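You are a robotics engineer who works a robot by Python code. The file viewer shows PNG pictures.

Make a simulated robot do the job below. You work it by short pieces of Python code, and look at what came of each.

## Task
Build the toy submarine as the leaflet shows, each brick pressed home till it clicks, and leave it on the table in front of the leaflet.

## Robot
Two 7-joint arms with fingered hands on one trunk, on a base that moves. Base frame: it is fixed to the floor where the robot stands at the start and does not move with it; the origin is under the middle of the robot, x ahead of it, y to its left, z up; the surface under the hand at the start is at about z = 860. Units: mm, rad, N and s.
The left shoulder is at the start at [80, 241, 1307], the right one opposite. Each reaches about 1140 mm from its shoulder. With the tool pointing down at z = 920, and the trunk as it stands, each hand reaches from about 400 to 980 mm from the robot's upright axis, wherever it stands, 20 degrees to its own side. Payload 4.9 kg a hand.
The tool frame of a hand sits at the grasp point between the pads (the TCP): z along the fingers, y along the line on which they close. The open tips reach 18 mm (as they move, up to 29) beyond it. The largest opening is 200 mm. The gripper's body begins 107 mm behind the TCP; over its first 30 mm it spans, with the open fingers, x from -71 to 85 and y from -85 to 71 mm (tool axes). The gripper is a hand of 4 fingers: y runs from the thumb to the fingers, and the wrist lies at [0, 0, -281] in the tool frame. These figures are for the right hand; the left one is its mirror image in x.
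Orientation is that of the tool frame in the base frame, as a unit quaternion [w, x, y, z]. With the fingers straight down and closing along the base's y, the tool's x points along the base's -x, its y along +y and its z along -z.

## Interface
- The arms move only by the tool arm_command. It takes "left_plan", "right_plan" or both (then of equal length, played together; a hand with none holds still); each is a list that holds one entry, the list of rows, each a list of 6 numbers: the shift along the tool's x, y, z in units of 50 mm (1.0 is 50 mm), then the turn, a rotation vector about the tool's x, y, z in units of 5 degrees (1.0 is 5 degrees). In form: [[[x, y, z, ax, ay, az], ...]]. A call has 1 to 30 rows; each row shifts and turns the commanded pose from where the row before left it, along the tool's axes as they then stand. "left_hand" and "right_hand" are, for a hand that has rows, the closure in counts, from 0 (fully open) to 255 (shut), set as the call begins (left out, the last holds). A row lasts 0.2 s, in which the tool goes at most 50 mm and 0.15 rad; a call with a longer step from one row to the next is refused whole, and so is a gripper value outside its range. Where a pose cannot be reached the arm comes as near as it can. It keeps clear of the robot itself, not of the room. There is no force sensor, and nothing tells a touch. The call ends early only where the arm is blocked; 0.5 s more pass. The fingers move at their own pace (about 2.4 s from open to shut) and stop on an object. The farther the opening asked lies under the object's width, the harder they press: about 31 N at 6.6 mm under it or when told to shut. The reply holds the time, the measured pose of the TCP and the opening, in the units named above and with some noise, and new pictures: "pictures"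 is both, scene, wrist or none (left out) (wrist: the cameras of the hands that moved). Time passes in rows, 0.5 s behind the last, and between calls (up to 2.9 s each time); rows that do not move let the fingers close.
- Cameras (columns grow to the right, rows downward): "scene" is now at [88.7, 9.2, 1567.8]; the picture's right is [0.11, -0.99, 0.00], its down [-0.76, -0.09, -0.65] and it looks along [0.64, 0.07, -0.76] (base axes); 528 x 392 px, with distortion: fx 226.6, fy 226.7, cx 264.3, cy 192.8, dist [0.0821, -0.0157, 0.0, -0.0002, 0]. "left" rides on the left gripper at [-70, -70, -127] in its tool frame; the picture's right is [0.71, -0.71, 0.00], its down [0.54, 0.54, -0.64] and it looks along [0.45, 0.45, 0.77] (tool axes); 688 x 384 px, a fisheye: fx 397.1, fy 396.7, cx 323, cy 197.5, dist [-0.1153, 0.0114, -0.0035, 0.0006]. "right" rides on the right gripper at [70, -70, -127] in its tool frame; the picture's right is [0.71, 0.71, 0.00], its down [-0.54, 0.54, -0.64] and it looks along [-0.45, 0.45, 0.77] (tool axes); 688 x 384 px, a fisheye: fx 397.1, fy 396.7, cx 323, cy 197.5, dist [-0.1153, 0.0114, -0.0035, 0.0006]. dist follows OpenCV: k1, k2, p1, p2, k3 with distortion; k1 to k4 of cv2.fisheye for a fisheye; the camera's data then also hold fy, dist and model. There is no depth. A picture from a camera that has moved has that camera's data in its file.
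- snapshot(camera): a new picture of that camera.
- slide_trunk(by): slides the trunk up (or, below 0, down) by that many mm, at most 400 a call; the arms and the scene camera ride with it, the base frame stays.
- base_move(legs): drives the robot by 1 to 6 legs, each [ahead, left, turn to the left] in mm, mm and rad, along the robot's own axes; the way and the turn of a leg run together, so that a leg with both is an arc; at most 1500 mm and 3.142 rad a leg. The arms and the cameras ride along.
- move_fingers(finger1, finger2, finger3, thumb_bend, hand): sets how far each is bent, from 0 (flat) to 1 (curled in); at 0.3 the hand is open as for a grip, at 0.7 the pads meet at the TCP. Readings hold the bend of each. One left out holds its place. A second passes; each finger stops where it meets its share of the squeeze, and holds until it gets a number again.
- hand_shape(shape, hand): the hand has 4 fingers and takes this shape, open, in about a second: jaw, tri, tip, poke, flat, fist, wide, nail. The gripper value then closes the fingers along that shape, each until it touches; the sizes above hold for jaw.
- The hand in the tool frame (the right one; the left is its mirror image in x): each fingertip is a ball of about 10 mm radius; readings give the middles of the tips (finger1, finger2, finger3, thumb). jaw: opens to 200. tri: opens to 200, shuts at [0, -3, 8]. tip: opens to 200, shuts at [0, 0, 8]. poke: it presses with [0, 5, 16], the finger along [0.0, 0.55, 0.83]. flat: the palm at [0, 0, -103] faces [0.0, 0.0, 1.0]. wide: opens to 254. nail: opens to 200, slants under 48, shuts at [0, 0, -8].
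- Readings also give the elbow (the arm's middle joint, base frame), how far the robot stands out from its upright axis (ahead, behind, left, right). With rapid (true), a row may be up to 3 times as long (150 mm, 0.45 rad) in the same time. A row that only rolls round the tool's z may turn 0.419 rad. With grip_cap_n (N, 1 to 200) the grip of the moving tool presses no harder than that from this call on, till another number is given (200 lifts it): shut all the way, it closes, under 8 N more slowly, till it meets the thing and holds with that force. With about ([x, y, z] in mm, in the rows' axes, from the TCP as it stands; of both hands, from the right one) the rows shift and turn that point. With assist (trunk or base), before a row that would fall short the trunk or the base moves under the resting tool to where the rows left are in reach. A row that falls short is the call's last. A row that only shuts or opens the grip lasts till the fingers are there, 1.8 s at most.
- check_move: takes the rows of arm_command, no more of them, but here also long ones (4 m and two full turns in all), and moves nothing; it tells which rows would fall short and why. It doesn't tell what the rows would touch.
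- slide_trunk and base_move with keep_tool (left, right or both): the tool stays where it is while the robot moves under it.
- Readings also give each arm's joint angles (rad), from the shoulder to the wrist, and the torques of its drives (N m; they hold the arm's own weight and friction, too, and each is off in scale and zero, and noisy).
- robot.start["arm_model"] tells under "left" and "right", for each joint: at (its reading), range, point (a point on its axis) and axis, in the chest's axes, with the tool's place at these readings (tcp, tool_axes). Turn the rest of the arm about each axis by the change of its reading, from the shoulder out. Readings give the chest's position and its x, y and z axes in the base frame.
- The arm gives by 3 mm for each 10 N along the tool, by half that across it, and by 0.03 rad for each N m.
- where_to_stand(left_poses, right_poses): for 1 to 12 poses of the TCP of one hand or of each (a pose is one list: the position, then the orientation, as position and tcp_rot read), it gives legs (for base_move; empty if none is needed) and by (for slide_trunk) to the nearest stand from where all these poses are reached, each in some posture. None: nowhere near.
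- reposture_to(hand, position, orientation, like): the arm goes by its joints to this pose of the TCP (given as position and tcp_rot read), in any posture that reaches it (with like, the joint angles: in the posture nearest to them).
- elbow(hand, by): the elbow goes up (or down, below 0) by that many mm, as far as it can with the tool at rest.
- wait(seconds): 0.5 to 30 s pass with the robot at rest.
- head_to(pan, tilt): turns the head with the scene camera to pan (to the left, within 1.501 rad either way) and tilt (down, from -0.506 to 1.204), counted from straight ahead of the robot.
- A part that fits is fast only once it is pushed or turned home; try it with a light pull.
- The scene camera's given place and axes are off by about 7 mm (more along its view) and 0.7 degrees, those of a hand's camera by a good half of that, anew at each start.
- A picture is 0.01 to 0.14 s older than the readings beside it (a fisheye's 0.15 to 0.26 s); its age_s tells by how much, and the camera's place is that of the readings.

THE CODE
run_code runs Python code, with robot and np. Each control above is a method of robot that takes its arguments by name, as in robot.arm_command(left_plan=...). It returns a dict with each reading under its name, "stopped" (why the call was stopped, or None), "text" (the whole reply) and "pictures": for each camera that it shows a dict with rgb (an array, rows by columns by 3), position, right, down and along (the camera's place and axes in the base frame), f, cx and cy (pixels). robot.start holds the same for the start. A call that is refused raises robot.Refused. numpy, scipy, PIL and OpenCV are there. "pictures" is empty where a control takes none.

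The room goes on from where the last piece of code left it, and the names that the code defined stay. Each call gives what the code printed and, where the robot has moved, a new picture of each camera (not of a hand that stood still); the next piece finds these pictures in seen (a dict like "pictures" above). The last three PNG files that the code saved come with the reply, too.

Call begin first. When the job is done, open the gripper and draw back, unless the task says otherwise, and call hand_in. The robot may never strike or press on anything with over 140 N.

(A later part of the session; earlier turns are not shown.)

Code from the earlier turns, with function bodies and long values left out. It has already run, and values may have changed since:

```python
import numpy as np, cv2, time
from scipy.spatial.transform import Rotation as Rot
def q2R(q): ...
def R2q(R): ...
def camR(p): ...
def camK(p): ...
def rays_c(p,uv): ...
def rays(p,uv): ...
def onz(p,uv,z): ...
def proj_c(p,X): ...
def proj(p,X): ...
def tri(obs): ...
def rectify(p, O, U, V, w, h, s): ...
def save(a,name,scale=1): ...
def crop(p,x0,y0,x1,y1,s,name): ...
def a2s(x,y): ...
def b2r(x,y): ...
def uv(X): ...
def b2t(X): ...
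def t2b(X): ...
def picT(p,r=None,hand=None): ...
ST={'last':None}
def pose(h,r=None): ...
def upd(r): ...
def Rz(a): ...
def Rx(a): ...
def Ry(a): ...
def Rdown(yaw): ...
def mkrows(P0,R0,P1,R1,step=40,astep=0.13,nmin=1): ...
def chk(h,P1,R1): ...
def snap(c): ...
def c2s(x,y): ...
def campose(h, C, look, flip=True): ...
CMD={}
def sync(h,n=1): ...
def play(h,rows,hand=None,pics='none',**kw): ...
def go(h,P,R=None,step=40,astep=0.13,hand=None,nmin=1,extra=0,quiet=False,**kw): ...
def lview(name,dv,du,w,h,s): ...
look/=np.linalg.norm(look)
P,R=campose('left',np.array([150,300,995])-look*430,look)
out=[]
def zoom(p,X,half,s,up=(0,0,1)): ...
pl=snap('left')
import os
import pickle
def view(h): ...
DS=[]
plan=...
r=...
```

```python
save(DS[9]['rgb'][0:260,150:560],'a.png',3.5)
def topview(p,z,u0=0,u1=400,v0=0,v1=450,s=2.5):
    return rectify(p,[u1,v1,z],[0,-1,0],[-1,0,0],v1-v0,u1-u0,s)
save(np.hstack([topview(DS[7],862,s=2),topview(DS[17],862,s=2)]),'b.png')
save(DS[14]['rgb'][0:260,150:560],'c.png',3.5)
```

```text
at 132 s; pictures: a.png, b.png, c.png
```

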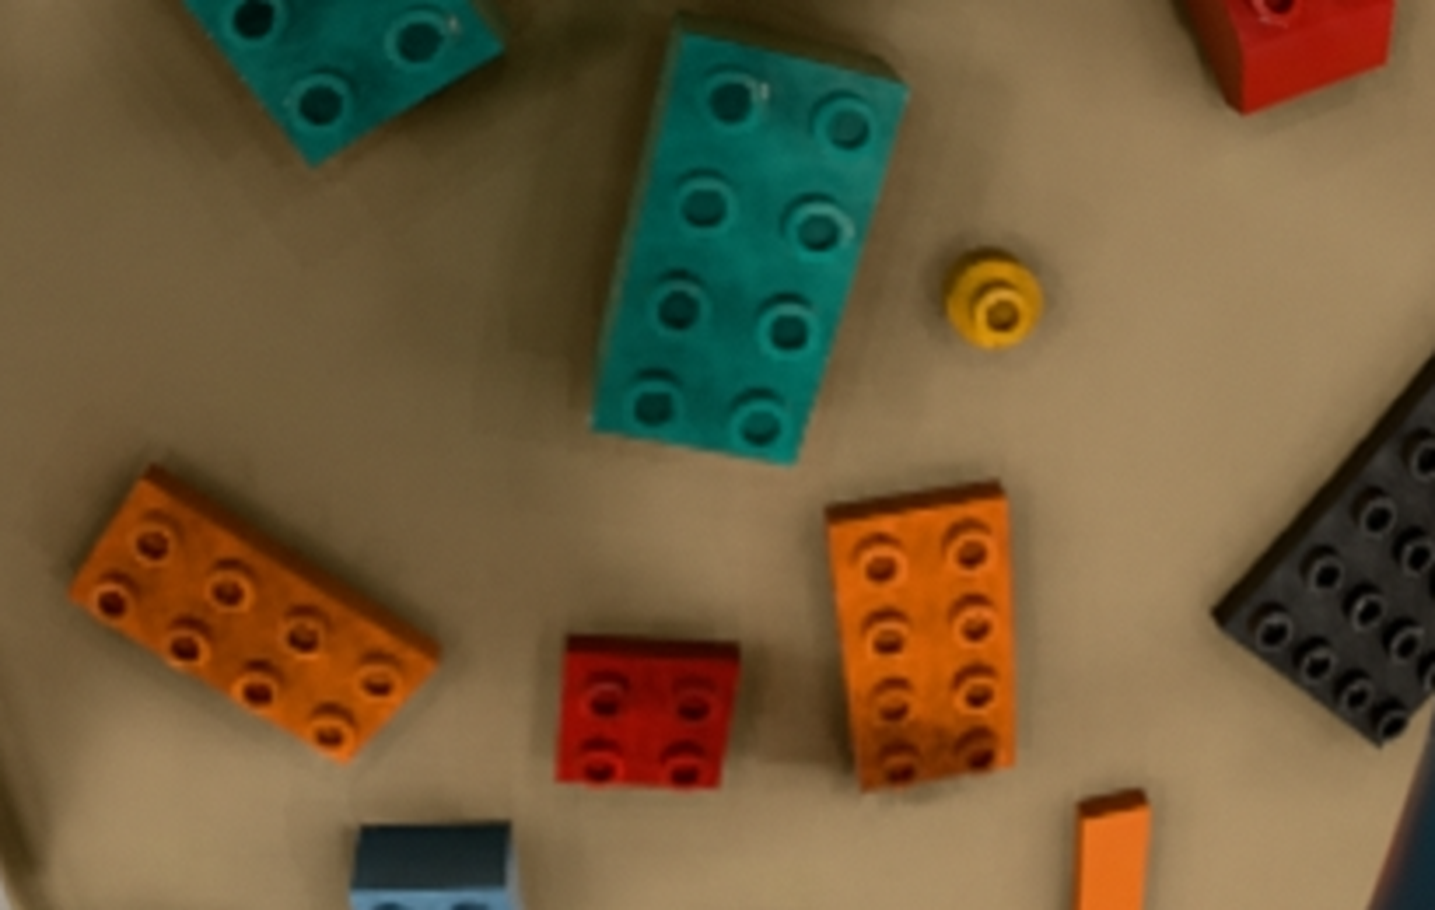

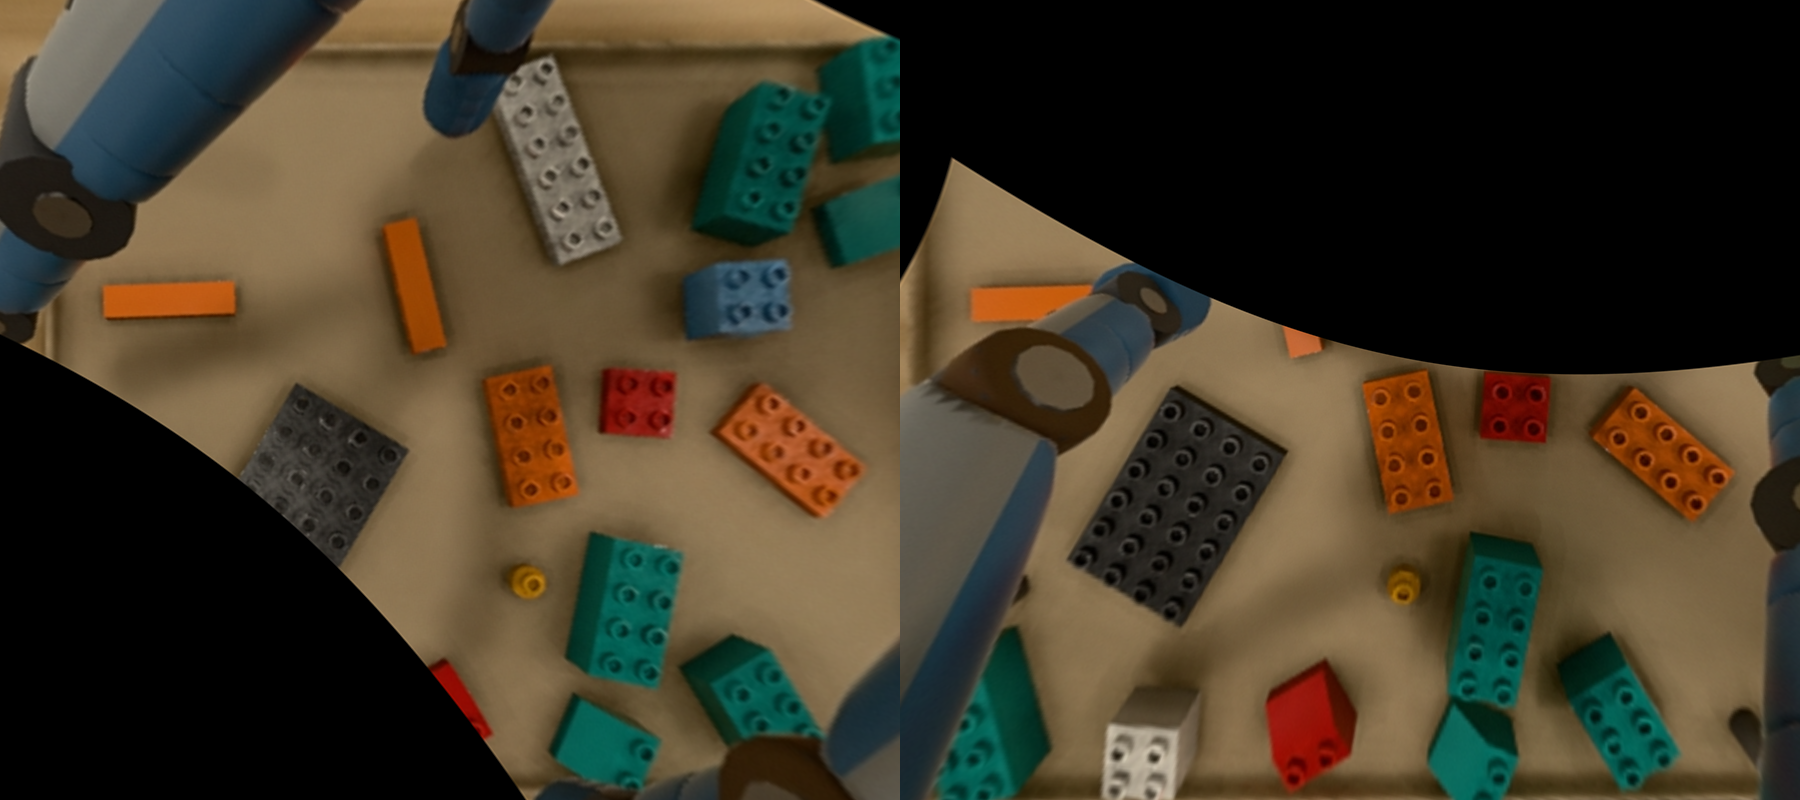

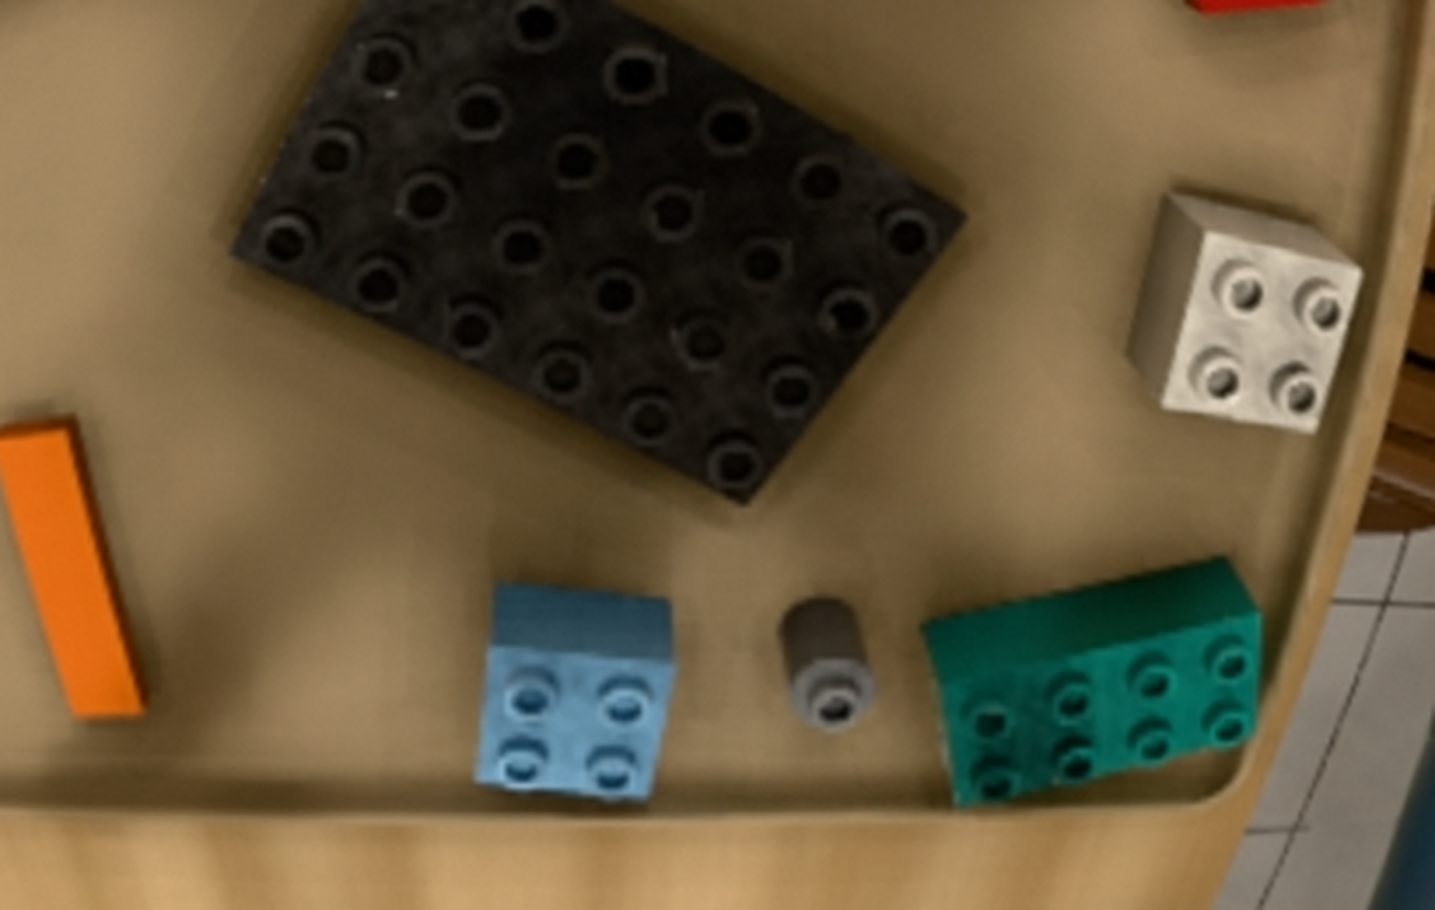

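```python
src=r'''
from scipy.optimize import least_squares
from scipy.ndimage import map_coordinates, gaussian_filter
G=dict(p=16.,hb=19.2,hp=6.4,gap=0.2,sr=4.7,si=3.2,sh=3.6,lip=3.4,rr=7.8,top=16.)
KIND={'black':('box',6,4,'hp',1),'tile':('box',4,1,'hp',0),'b24':('box',4,2,'hb',1),'b23':('box',3,2,'hb',1),'b22':('box',2,2,'hb',1),
      'p24':('box',4,2,'hp',1),'p26':('box',6,2,'hp',1),'p22':('box',2,2,'hp',1),'slope':('slope',2,2,'hb',1),'rb':('round',1,1,'hb',1),'rp':('round',1,1,'hp',1)}
def geom(kind,g=None):
    g=g or G
    t,nx,ny,hk,st=KIND[kind]; p=g['p']; h=g[hk]; a=nx*p/2-g['gap']/2; b=ny*p/2-g['gap']/2
    studs=[((i-(nx-1)/2)*p,(j-(ny-1)/2)*p) for i in range(nx) for j in range(ny)] if st else []
    E=[]; planes=None; cyl=[]
    if t!='round':
        if t=='box': prof=[(-a,0),(a,0),(a,h),(-a,h)]
        else:
            prof=[(-a,0),(a,0),(a,g['lip']),(-p+g['top'],h),(-a,h)]; studs=[s for s in studs if s[0]<0]
        planes=[(0,1,0,b),(0,-1,0,b)]
        for i,(x,z) in enumerate(prof):
            x2,z2=prof[(i+1)%len(prof)]
            E.append(((x,-b,z),(x,b,z))); E.append(((x,-b,z),(x2,-b,z2))); E.append(((x,b,z),(x2,b,z2)))
            n=np.array([z2-z,-(x2-x)]); n=n/np.linalg.norm(n); planes.append((n[0],0,n[1],n[0]*x+n[1]*z))
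        planes=np.array(planes,float)
    else: cyl.append((0,0,g['rr'],0,h))
    for s in studs: cyl.append((s[0],s[1],g['sr'],h,h+g['sh']))
    return dict(E=np.array(E,float).reshape(-1,2,3),planes=planes,cyl=cyl,studs=studs,h=h,a=a,b=b,t=t)
def samples(kind,g=None,ds=2.0,cam=None,studs=True):
    # local edge points, tangents, class (0 body, 1 stud hole, 2 stud rim)
    g=g or G; m=geom(kind,g); m0=geom(kind,G0); X=[];T=[];C=[]
    for (A,B),(A0,B0) in zip(m['E'],m0['E']):
        L=np.linalg.norm(B0-A0); n=max(1,int(round((L-2.4)/ds)))
        s=(1.2+(np.arange(n)+.5)/n*(L-2.4))/L
        X.append(A+s[:,None]*(B-A)); T.append(np.tile((B-A)/np.linalg.norm(B-A),(n,1))); C.append(np.zeros(n))
    def circ(x,y,r,z,n,c):
        a=np.arange(n)/n*2*np.pi
        X.append(np.c_[x+r*np.cos(a),y+r*np.sin(a),np.full(n,z)]); T.append(np.c_[-np.sin(a),np.cos(a),0*a]); C.append(np.full(n,c))
    if m['t']=='round':
        circ(0,0,g['rr'],0,28,0); circ(0,0,g['rr'],m['h'],28,0)
        d=np.hypot(cam[0],cam[1]); a0=np.arctan2(cam[1],cam[0]); da=np.arccos(min(1,G0['rr']/d)); n=max(1,int((m0['h']-2)/ds))
        for a in (a0+da,a0-da):
            z=(1+(np.arange(n)+.5)/n*(m0['h']-2))/m0['h']*m['h']
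            X.append(np.c_[np.full(n,g['rr']*np.cos(a)),np.full(n,g['rr']*np.sin(a)),z]); T.append(np.tile([0,0,1.],(n,1))); C.append(np.zeros(n))
    if studs:
        for s in m['studs']: circ(s[0],s[1],g['si'],m['h']+g['sh'],10,1)
    return np.vstack(X),np.vstack(T),np.concatenate(C)
G0=dict(G)
def blocked(kind,R,t,cam,X,eps=0.15):
    m=geom(kind); o=(cam-t)@R; D=(X-t)@R-o; hit=np.zeros(len(X),bool)
    if m['planes'] is not None:
        N=m['planes'][:,:3]; d=m['planes'][:,3]-eps
        den=D@N.T; num=d-N@o
        with np.errstate(divide='ignore',invalid='ignore'): s=num/den
        lo=np.where(den<0,s,0).max(1); hi=np.where(den>0,s,1).min(1)
        hit|=(np.maximum(lo,0)<np.minimum(hi,1))
    for x,y,r,z0,z1 in m['cyl']:
        ox,oy=o[0]-x,o[1]-y; A=D[:,0]**2+D[:,1]**2+1e-12; B=ox*D[:,0]+oy*D[:,1]; Cc=ox*ox+oy*oy-(r-eps)**2
        disc=B*B-A*Cc; sq=np.sqrt(np.maximum(disc,0)); s0=(-B-sq)/A; s1=(-B+sq)/A
        za=(z0+eps-o[2])/D[:,2]; zb=(z1-eps-o[2])/D[:,2]
        lo=np.maximum(np.maximum(s0,np.minimum(za,zb)),0); hi=np.minimum(np.minimum(s1,np.maximum(za,zb)),1)
        hit|=(disc>0)&(lo<hi)
    return hit
def visible(p,X,scene):
    cam=np.array(p['position'],float); ok=np.ones(len(X),bool)
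    c=X.mean(0); rad=np.linalg.norm(X-c,axis=1).max()
    for kind,R,t in scene:
        u=c-cam; s=np.clip((t-cam)@u/(u@u),0,1)
        if np.linalg.norm(cam+s*u-t)>rad+70: continue
        ok&=~blocked(kind,R,t,cam,X)
    return ok
def feat(p):
    if 'F' not in p:
        a=p['rgb'].astype(np.float32); L=a.mean(2)
        p['F']=np.dstack([L*0.8,(a[...,0]-a[...,1])*1.0,(a[...,1]-a[...,2])*1.0]).astype(np.float32)
    return p['F']
def search(p,uv,nrm,rad,sig=None):
    F=feat(p); s=np.arange(-rad-1,rad+1.01,0.5); tg=np.c_[-nrm[:,1],nrm[:,0]]; acc=0
    for k in (-1,0,1):
        q=uv[:,None,:]+s[None,:,None]*nrm[:,None,:]+k*tg[:,None,:]
        acc=acc+cv2.remap(F,q[...,0].astype(np.float32),q[...,1].astype(np.float32),cv2.INTER_CUBIC,borderMode=cv2.BORDER_REPLICATE)
    acc/=3; g=np.linalg.norm(acc[:,2:]-acc[:,:-2],axis=2); s=s[1:-1]
    pk=np.zeros_like(g,bool); pk[:,1:-1]=(g[:,1:-1]>=g[:,:-2])&(g[:,1:-1]>g[:,2:])
    sc=np.where(pk,g*np.exp(-.5*(s/(sig or rad*0.7))**2),0); j=np.clip(sc.argmax(1),1,len(s)-2); i=np.arange(len(uv))
    a,b,c=g[i,j-1],g[i,j],g[i,j+1]; den=a-2*b+c; off=np.where(den<-1e-6,0.5*(a-c)/np.minimum(den,-1e-6),0)
    return s[j]+0.5*np.clip(off,-1,1), np.where(sc.max(1)>0,b,0)
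def matches(p,kind,R,t,scene,rad,mask=None,studs=True,gmin=5):
    cam=(np.array(p['position'])-t)@R
    Xl,Tl,C=samples(kind,cam=cam,studs=studs); X=Xl@R.T+t; T=Tl@R.T
    uv=proj(p,X); H,W=p['rgb'].shape[:2]
    ok=(uv[:,0]>4)&(uv[:,0]<W-5)&(uv[:,1]>4)&(uv[:,1]<H-5)&(((X-p['position'])@p['along'])>20)
    if ok.sum()<3: return None
    if mask is not None: ok&=~mask[np.clip(uv[:,1].round().astype(int),0,H-1),np.clip(uv[:,0].round().astype(int),0,W-1)]
    ok&=visible(p,X,scene)
    if ok.sum()<3: return None
    idx=np.where(ok)[0]; uv=uv[idx]; tg=proj(p,X[idx]+T[idx]*0.5)-uv; ln=np.linalg.norm(tg,axis=1); tg/=np.maximum(ln,1e-9)[:,None]
    nrm=np.c_[-tg[:,1],tg[:,0]]
    d,g=search(p,uv,nrm,rad)
    w=np.clip(g/20,0,1)*(g>gmin)*np.clip(ln/0.5,0,1)*np.where(C[idx]==1,0.4,1)
    return dict(idx=idx,Xl=Xl[idx],uv=uv+d[:,None]*nrm,n=nrm,w=w,d=d,cam=cam,C=C[idx],uv0=uv)
MOUNT={'left':np.zeros(6),'right':np.zeros(6)}
def cal(p,m=None,dp=None):
    # picture with the mount correction m (camera axes: shift mm, turn deg) and a correction dp of the hand's pose
    q=dict(p); feat(p); q['F']=p['F']
    raw=p.get('raw') or (np.array(p['position'],float),camR(p)); q['raw']=raw
    m=MOUNT[p['hand']] if m is None else m
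    C=raw[0]+raw[1]@m[:3]; R=raw[1]@Rot.from_rotvec(np.radians(m[3:6])).as_matrix()
    if dp is not None:
        D=Rot.from_rotvec(np.radians(dp[3:])).as_matrix(); c=p['tcp'][0]; C=c+D@(C-c)+dp[:3]; R=D@R
    q['position']=C; q['right'],q['down'],q['along']=R.T
    return q
def draw(p,scene,box=None,s=3,mask=None,extra=None,only=None):
    H,W=p['rgb'].shape[:2]; x0,y0,x1,y1=box or (0,0,W,H)
    im=cv2.resize(p['rgb'][y0:y1,x0:x1],None,fx=s,fy=s,interpolation=cv2.INTER_CUBIC)
    for k,(kind,R,t) in enumerate(scene):
        if only is not None and k not in only: continue
        Xl,Tl,C=samples(kind,cam=(np.array(p['position'])-t)@R); X=Xl@R.T+t
        ok=visible(p,X,scene)&(((X-p['position'])@p['along'])>20); uv=proj(p,X[ok])
        for u,v in uv:
            if not(0<=u<W-1 and 0<=v<H-1): continue
            if mask is not None and mask[int(v),int(u)]: continue
            cv2.circle(im,(int(((u-x0+.5)*s-.5)*16),int(((v-y0+.5)*s-.5)*16)),18,(255,255,0),-1,cv2.LINE_AA,4)
    if extra is not None:
        for u,v in proj(p,extra): cv2.drawMarker(im,(int((u-x0+.5)*s),int((v-y0+.5)*s)),(255,0,255),cv2.MARKER_CROSS,10,1)
    return im
'''
open('h4.py','w').write(src); exec(src)
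# mosaic at brick-top height for seeding
save(np.hstack([topview(DS[1],879,s=2),topview(DS[2],879,s=2)]),'a.png')
save(np.hstack([topview(DS[3],879,s=2),topview(DS[13],879,s=2)]),'b.png')
save(np.hstack([topview(DS[16],879,s=2),topview(DS[17],879,s=2)]),'c.png')
```

```text
at 132 s; pictures: a.png, b.png, c.png
```

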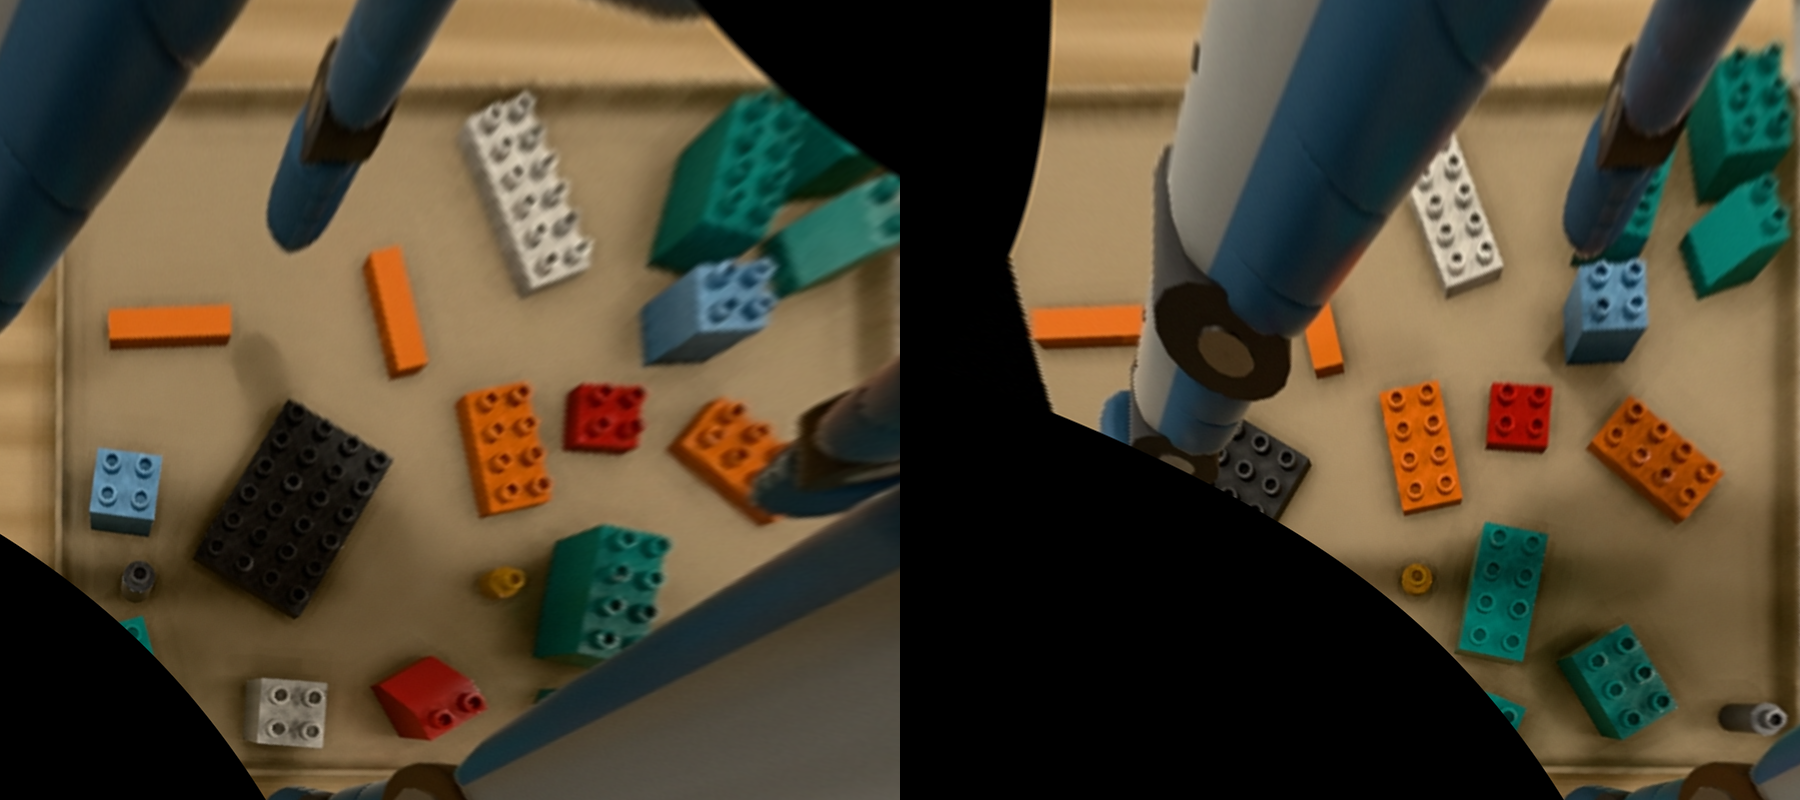

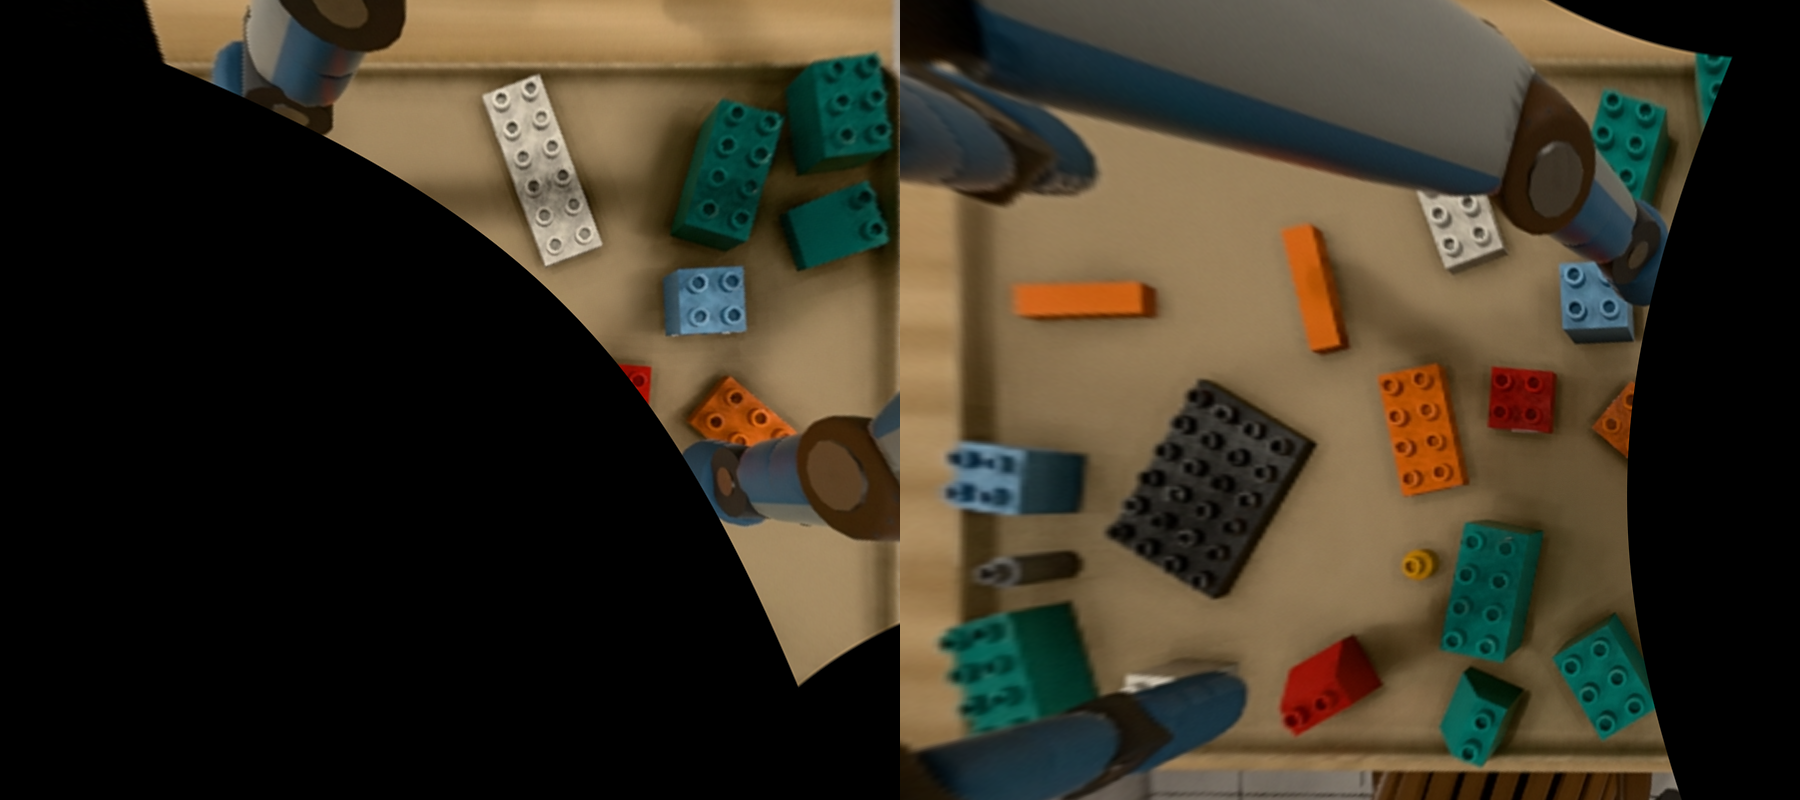

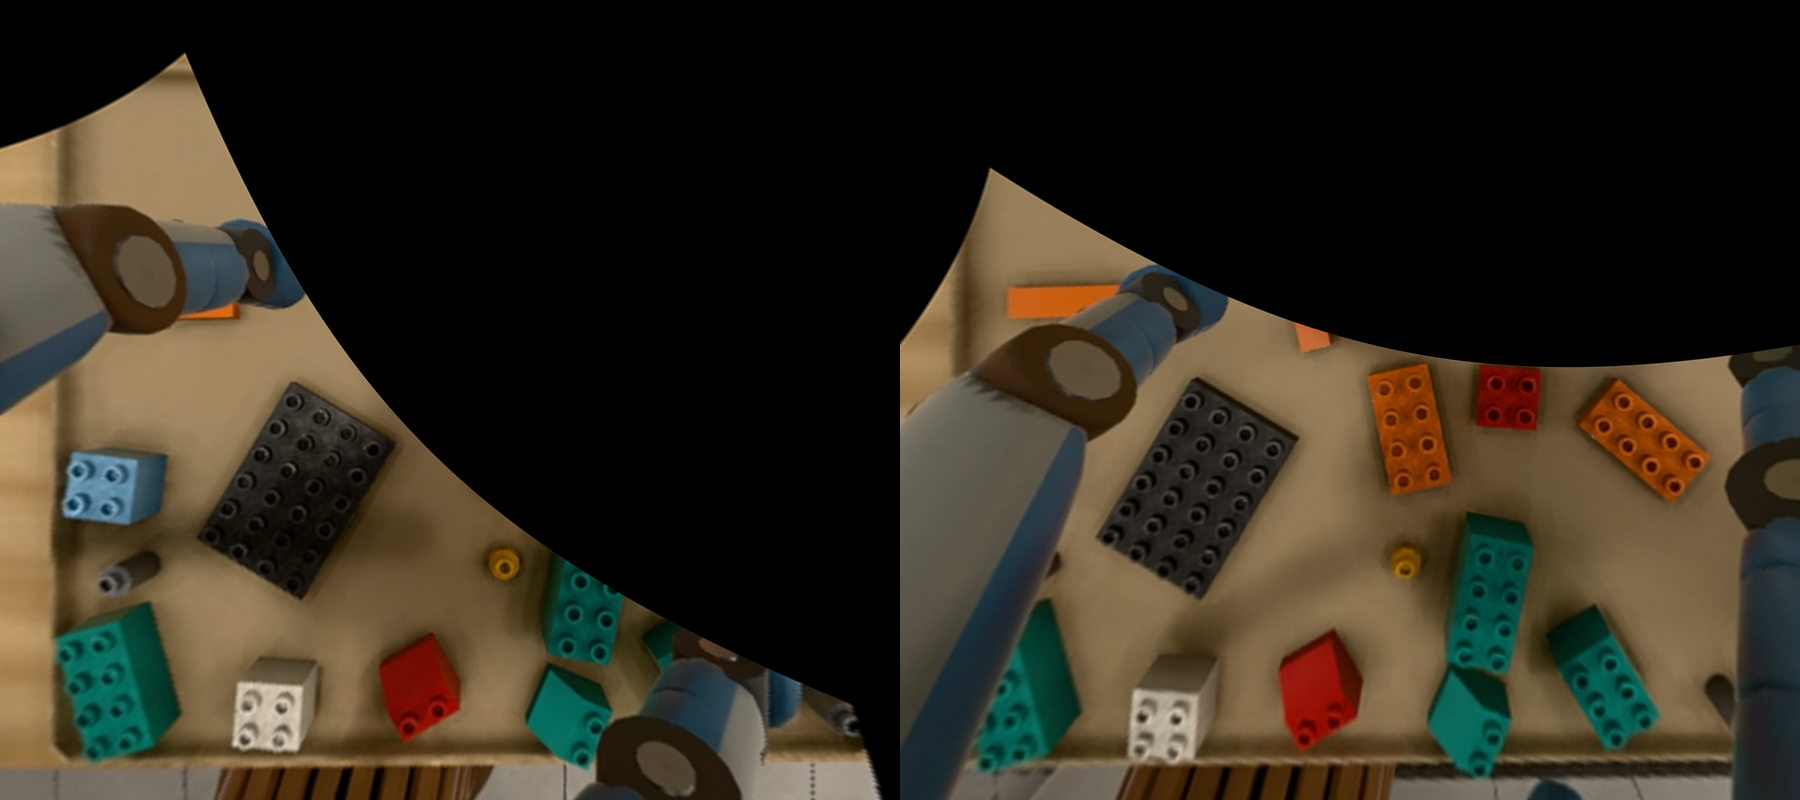

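```python
PARTS={'black':['black',147.5,311,-32],'tileA':['tile',250.5,365.5,91.3],'tileB':['tile',257.5,242.5,13.4],'wplate':['p26',320,171,19.5],
'orA':['p24',182,184,12],'orB':['p24',175.5,54,50],'rplate':['p22',198.5,130,-2],'yellow':['rp',109,187,0],
'blueA':['b22',158,392,-5],'greyA':['rb',112,388,0],'t24A':['b24',58,394,18],'white':['b22',44,310,-4],'rslope':['slope',54,238,30],
'tslA':['slope',44,164,70],'t24B':['b24',104,152,-11],'t23A':['b23',59,93,31],'greyB':['rb',42,25,0],'blueB':['b22',252,98,3],
't24C':['b24',319,86,-17],'tslB':['slope',286,34,110],'t23B':['b23',348,28,8]}
ZT=857.
def polymask(polys):
    m=np.zeros((384,688),np.uint8)
    for P in polys: cv2.fillPoly(m,[np.array(P,np.int32)],1)
    return m>0
MOPEN_R=polymask([[(0,0),(150,0),(146,25),(125,50),(112,85),(110,125),(125,220),(145,305),(175,310),(195,350),(215,384),(0,384)],
 [(572,0),(688,0),(688,384),(330,384),(345,370),(430,362),(428,275),(445,258),(470,262),(485,300),(488,355),(515,315),(545,215),(572,130),(568,85),(578,55)]])
src=r'''
def GN(f,x0,it=4,eps=1e-3):
    x=np.array(x0,float)
    for k in range(it):
        r=f(x); J=np.stack([(f(x+eps*e)-r)/eps for e in np.eye(len(x))],1)
        x=x-np.linalg.lstsq(J,r,rcond=None)[0]
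    return x,J
def bundle(DS,hand,names,rad,mask,DP,free_g=(),fix_parts=False,studs=True,sig=1.0,fix_z=False):
    global ZT
    scene=lambda: [(v[0],Rz(v[3]),np.array([v[1],v[2],ZT])) for v in PARTS.values()]
    sc=scene(); M=[]
    for i,d in enumerate(DS):
        p=cal(d,dp=DP[i])
        for n in names:
            k,u,v,y=PARTS[n]; m=matches(p,k,Rz(y),np.array([u,v,ZT]),sc,rad,mask,studs)
            if m is not None and (m['w']>0).sum()>5: M.append((i,n,m))
    nv=len(DS); npz=len(names); ng=len(free_g); N=7+ng+3*npz+6*nv
    H=np.zeros((N,N)); b=np.zeros(N); allr=[]
    for i,n,m in M:
        k,u,v,y=PARTS[n]
        def res(x,Xl):
            p=cal(DS[i],MOUNT[hand]+x[:6],DP[i]+x[10:16])
            X=Xl@Rz(y+x[9]).T+[u+x[7],v+x[8],ZT+x[6]]
            return ((proj(p,X)-m['uv'])*m['n']).sum(1)
        r=res(np.zeros(16),m['Xl']); J=[(res(e*1e-2,m['Xl'])-r)/1e-2 for e in np.eye(16)]
        for gk in free_g:
            g=dict(G); g[gk]+=0.01; J.append((res(np.zeros(16),samples(k,g,cam=m['cam'],studs=studs)[0][m['idx']])-r)/0.01)
        J=np.stack(J,1); w=m['w']/(1+(r/sig)**2)/10
        j=names.index(n); ids=np.r_[0:7,7+ng+3*j+np.arange(3),7+ng+3*npz+6*i+np.arange(6),7+np.arange(ng)].astype(int)
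        H[np.ix_(ids,ids)]+=J.T@(J*w[:,None]); b[ids]+=J.T@(w*r); allr.append(r[m['w']>.3])
    pr=np.r_[[1/25]*3,[1/.5]*3,1e4 if fix_z else 1e-3,[1.]*ng,[1e4 if fix_parts else 1e-2]*(3*npz),np.tile([1/.7**2]*3+[1/.13**2]*3,nv)]
    x0=np.r_[MOUNT[hand],0,[0]*ng,[0]*(3*npz),np.ravel(DP)]
    dx=-np.linalg.solve(H+np.diag(pr),b+pr*x0)
    MOUNT[hand]=MOUNT[hand]+dx[:6]; ZT+=dx[6]
    for j,gk in enumerate(free_g): G[gk]+=dx[7+j]
    for j,n in enumerate(names):
        for a in range(3): PARTS[n][1+a]+=dx[7+ng+3*j+a]
    DP+=dx[7+ng+3*npz:].reshape(nv,6)
    r=np.concatenate(allr)
    return 'n %d med %.2f mount %s ZT %.2f'%(len(r),np.median(abs(r)),MOUNT[hand],ZT)
def trayscene(skip=()): return [(v[0],Rz(v[3]),np.array([v[1],v[2],ZT])) for n,v in PARTS.items() if n not in skip]
'''
open('h5.py','w').write(src); exec(src)
DP=np.zeros((len(DS),6)); t0=time.time()
flat=['black','tileA','tileB','wplate','orA','orB','rplate','yellow']
for rad in (12,12,10,8,6,5):
    print(bundle(DS,'right',flat,rad,MOPEN_R,DP,studs=False,sig=rad/2),time.time()-t0)
save(draw(cal(DS[9],dp=DP[9]),trayscene(),s=2,mask=MOPEN_R),'a.png'); save(draw(cal(DS[17],dp=DP[17]),trayscene(),s=2,mask=MOPEN_R),'b.png')
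```

```text
n 9526 med 3.84 mount [-0.84  3.82 -2.79  0.69  0.23  0.16] ZT 859.28 2.114363670349121
n 10092 med 2.42 mount [-1.23  6.79 -3.8   1.2   0.38  0.31] ZT 862.36 3.981532573699951
n 10316 med 1.81 mount [-1.22  7.04 -4.33  1.19  0.48  0.36] ZT 864.37 5.769436597824097
n 10413 med 1.42 mount [-1.05  5.34 -3.9   0.94  0.54  0.36] ZT 864.82 7.504773855209351
n 10451 med 1.13 mount [-0.9   3.88 -3.18  0.78  0.59  0.33] ZT 864.72 9.270803689956665
n 10527 med 0.89 mount [-0.74  2.47 -2.59  0.58  0.62  0.27] ZT 864.63 11.026453495025635
at 132 s; pictures: a.png, b.png
```

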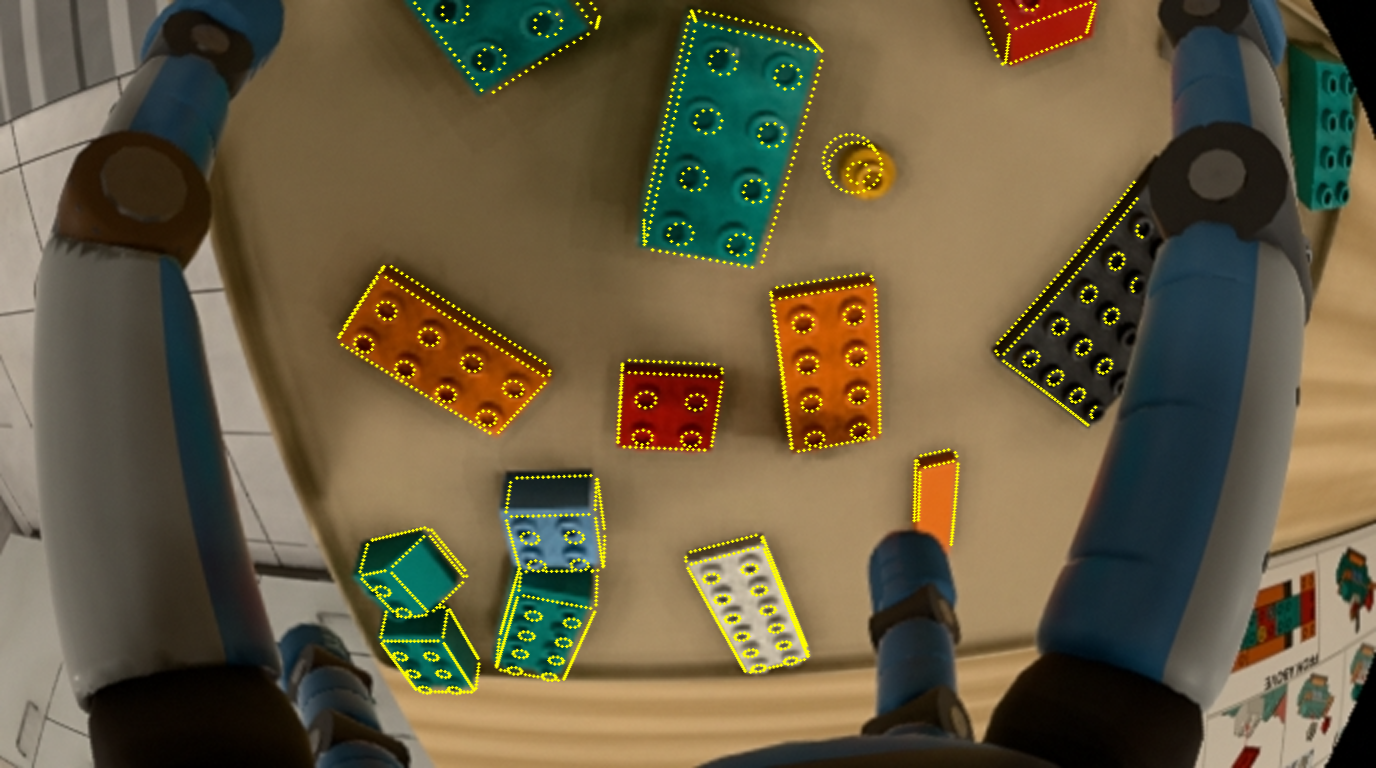

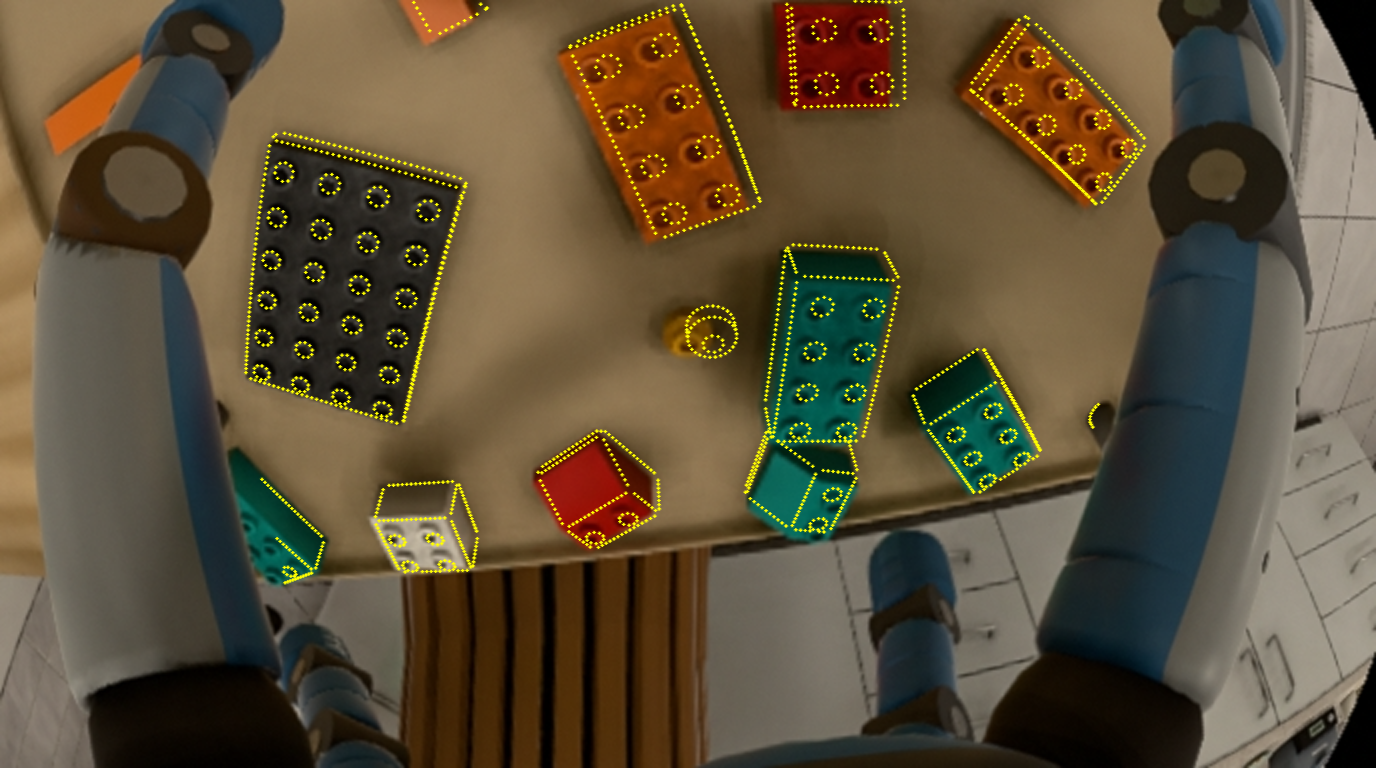

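```python
PARTS['yellow']=['rp',110,190,0]
alln=list(PARTS)
for rad in (10,8,7,6,5,4,4,3):
    print(bundle(DS,'right',alln,rad,MOPEN_R,DP,studs=rad<5,sig=rad/2.5),time.time()-t0)
for rad in (3,3,2.5,2,2,2):
    print(bundle(DS,'right',alln,rad,MOPEN_R,DP,free_g=('p','hb','hp','gap','sh','si','lip','rr','top'),sig=rad/3),time.time()-t0)
print({k:round(v,2) for k,v in G.items()}); print(DP)
for n,v in PARTS.items(): print(n,np.array(v[1:]))
save(draw(cal(DS[9],dp=DP[9]),trayscene(),s=2,mask=MOPEN_R),'a.png'); save(draw(cal(DS[17],dp=DP[17]),trayscene(),s=2,mask=MOPEN_R),'b.png');save(draw(cal(DS[3],dp=DP[3]),trayscene(),s=2,mask=MOPEN_R),'c.png')
```

```text
n 21586 med 1.52 mount [-0.8  -0.32 -1.96  0.37  0.76  0.18] ZT 862.62 29.108819484710693
n 21905 med 0.84 mount [-0.63 -1.35 -1.57  0.27  0.77  0.13] ZT 862.27 33.17108988761902
n 22041 med 0.53 mount [-0.62 -1.83 -1.37  0.21  0.78  0.11] ZT 862.21 37.12261629104614
n 22049 med 0.42 mount [-0.65 -1.85 -1.28  0.2   0.78  0.11] ZT 862.34 41.069730043411255
n 21955 med 0.35 mount [-0.63 -1.75 -1.24  0.2   0.77  0.11] ZT 862.52 45.089592695236206
n 28994 med 0.36 mount [-0.57 -1.74 -1.17  0.2   0.76  0.11] ZT 862.63 49.352850914001465
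n 29000 med 0.35 mount [-0.56 -1.73 -1.17  0.2   0.75  0.11] ZT 862.66 53.660839319229126
n 28776 med 0.34 mount [-0.55 -1.73 -1.19  0.18  0.75  0.11] ZT 862.73 57.919514417648315
n 28752 med 0.33 mount [-0.53 -1.86 -0.44  0.16  0.75  0.12] ZT 863.50 64.92173385620117
n 28644 med 0.25 mount [-0.54 -1.85 -0.41  0.16  0.75  0.13] ZT 863.57 70.26207160949707
n 28331 med 0.23 mount [-0.55 -1.81 -0.42  0.17  0.75  0.13] ZT 863.59 75.59955406188965
n 28045 med 0.22 mount [-0.56 -1.8  -0.44  0.17  0.75  0.13] ZT 863.61 80.9157817363739
n 28029 med 0.22 mount [-0.56 -1.81 -0.43  0.17  0.76  0.13] ZT 863.60 86.88423919677734
n 28040 med 0.22 mount [-0.56 -1.81 -0.43  0.17  0.76  0.13] ZT 863.60 92.25028824806213
{'p': np.float64(16.0), 'hb': np.float64(18.61), 'hp': np.float64(5.75), 'gap': np.float64(0.39), 'sr': 4.7, 'si': np.float64(2.66), 'sh': np.float64(4.48), 'lip': np.float64(6.35), 'rr': np.float64(7.7), 'top': np.float64(15.87)}
[[-0.16  0.15  0.94  0.01  0.   -0.05]
 [ 0.64  1.01 -0.31  0.   -0.11  0.02]
 [ 0.01 -0.01  0.04  0.04  0.06  0.03]
 [-1.73  0.07 -0.25 -0.    0.08  0.02]
 [ 0.36  0.06 -0.26  0.04 -0.01 -0.02]
 [ 0.95  0.02 -0.89 -0.03 -0.14 -0.13]
 [-1.41  0.42  0.24 -0.15  0.22  0.13]
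 [ 1.3  -0.12 -0.56  0.07 -0.05  0.09]
 [-0.39 -1.22 -0.3  -0.    0.05 -0.09]
 [ 0.53 -0.02 -0.07 -0.05  0.02  0.07]
 [ 0.65 -1.17  0.42 -0.06 -0.04 -0.03]
 [ 0.81  0.4   0.35  0.   -0.03 -0.04]
 [ 0.44  1.4   0.34  0.15  0.06 -0.07]
 [ 0.05 -0.43 -0.86 -0.05 -0.01  0.09]
 [-1.28 -0.76  0.73 -0.02  0.06 -0.  ]
 [ 0.1  -0.05  0.16  0.1   0.04  0.1 ]
 [-0.4   0.48  0.27 -0.07 -0.02 -0.08]
 [-0.47 -0.25  0.01 -0.    0.03  0.01]]
black [152.01 303.42 -30.58]
tileA [249.53 368.5   91.98]
tileB [256.57 249.21  13.48]
wplate [317.43 181.83  20.57]
orA [183.69 192.89  12.09]
orB [177.64  69.38  50.19]
rplate [200.06 141.1   -3.97]
yellow [113.57 194.44   0.28]
blueA [156.39 391.88  -7.35]
greyA [110.92 385.15   0.09]
t24A [ 56.79 389.99  15.67]
white [ 44.82 310.8   -3.95]
rslope [ 53.27 238.41  30.02]
tslA [ 37.5  161.75  66.96]
t24B [103.05 152.52 -11.07]
t23A [59.24 93.48 31.32]
greyB [41.67 25.04 -0.01]
blueB [247.72  99.84   3.13]
t24C [311.24  89.19 -16.17]
tslB [286.25  34.73 108.96]
t23B [342.98  32.73   7.8 ]
at 132 s; pictures: a.png, b.png, c.png
```

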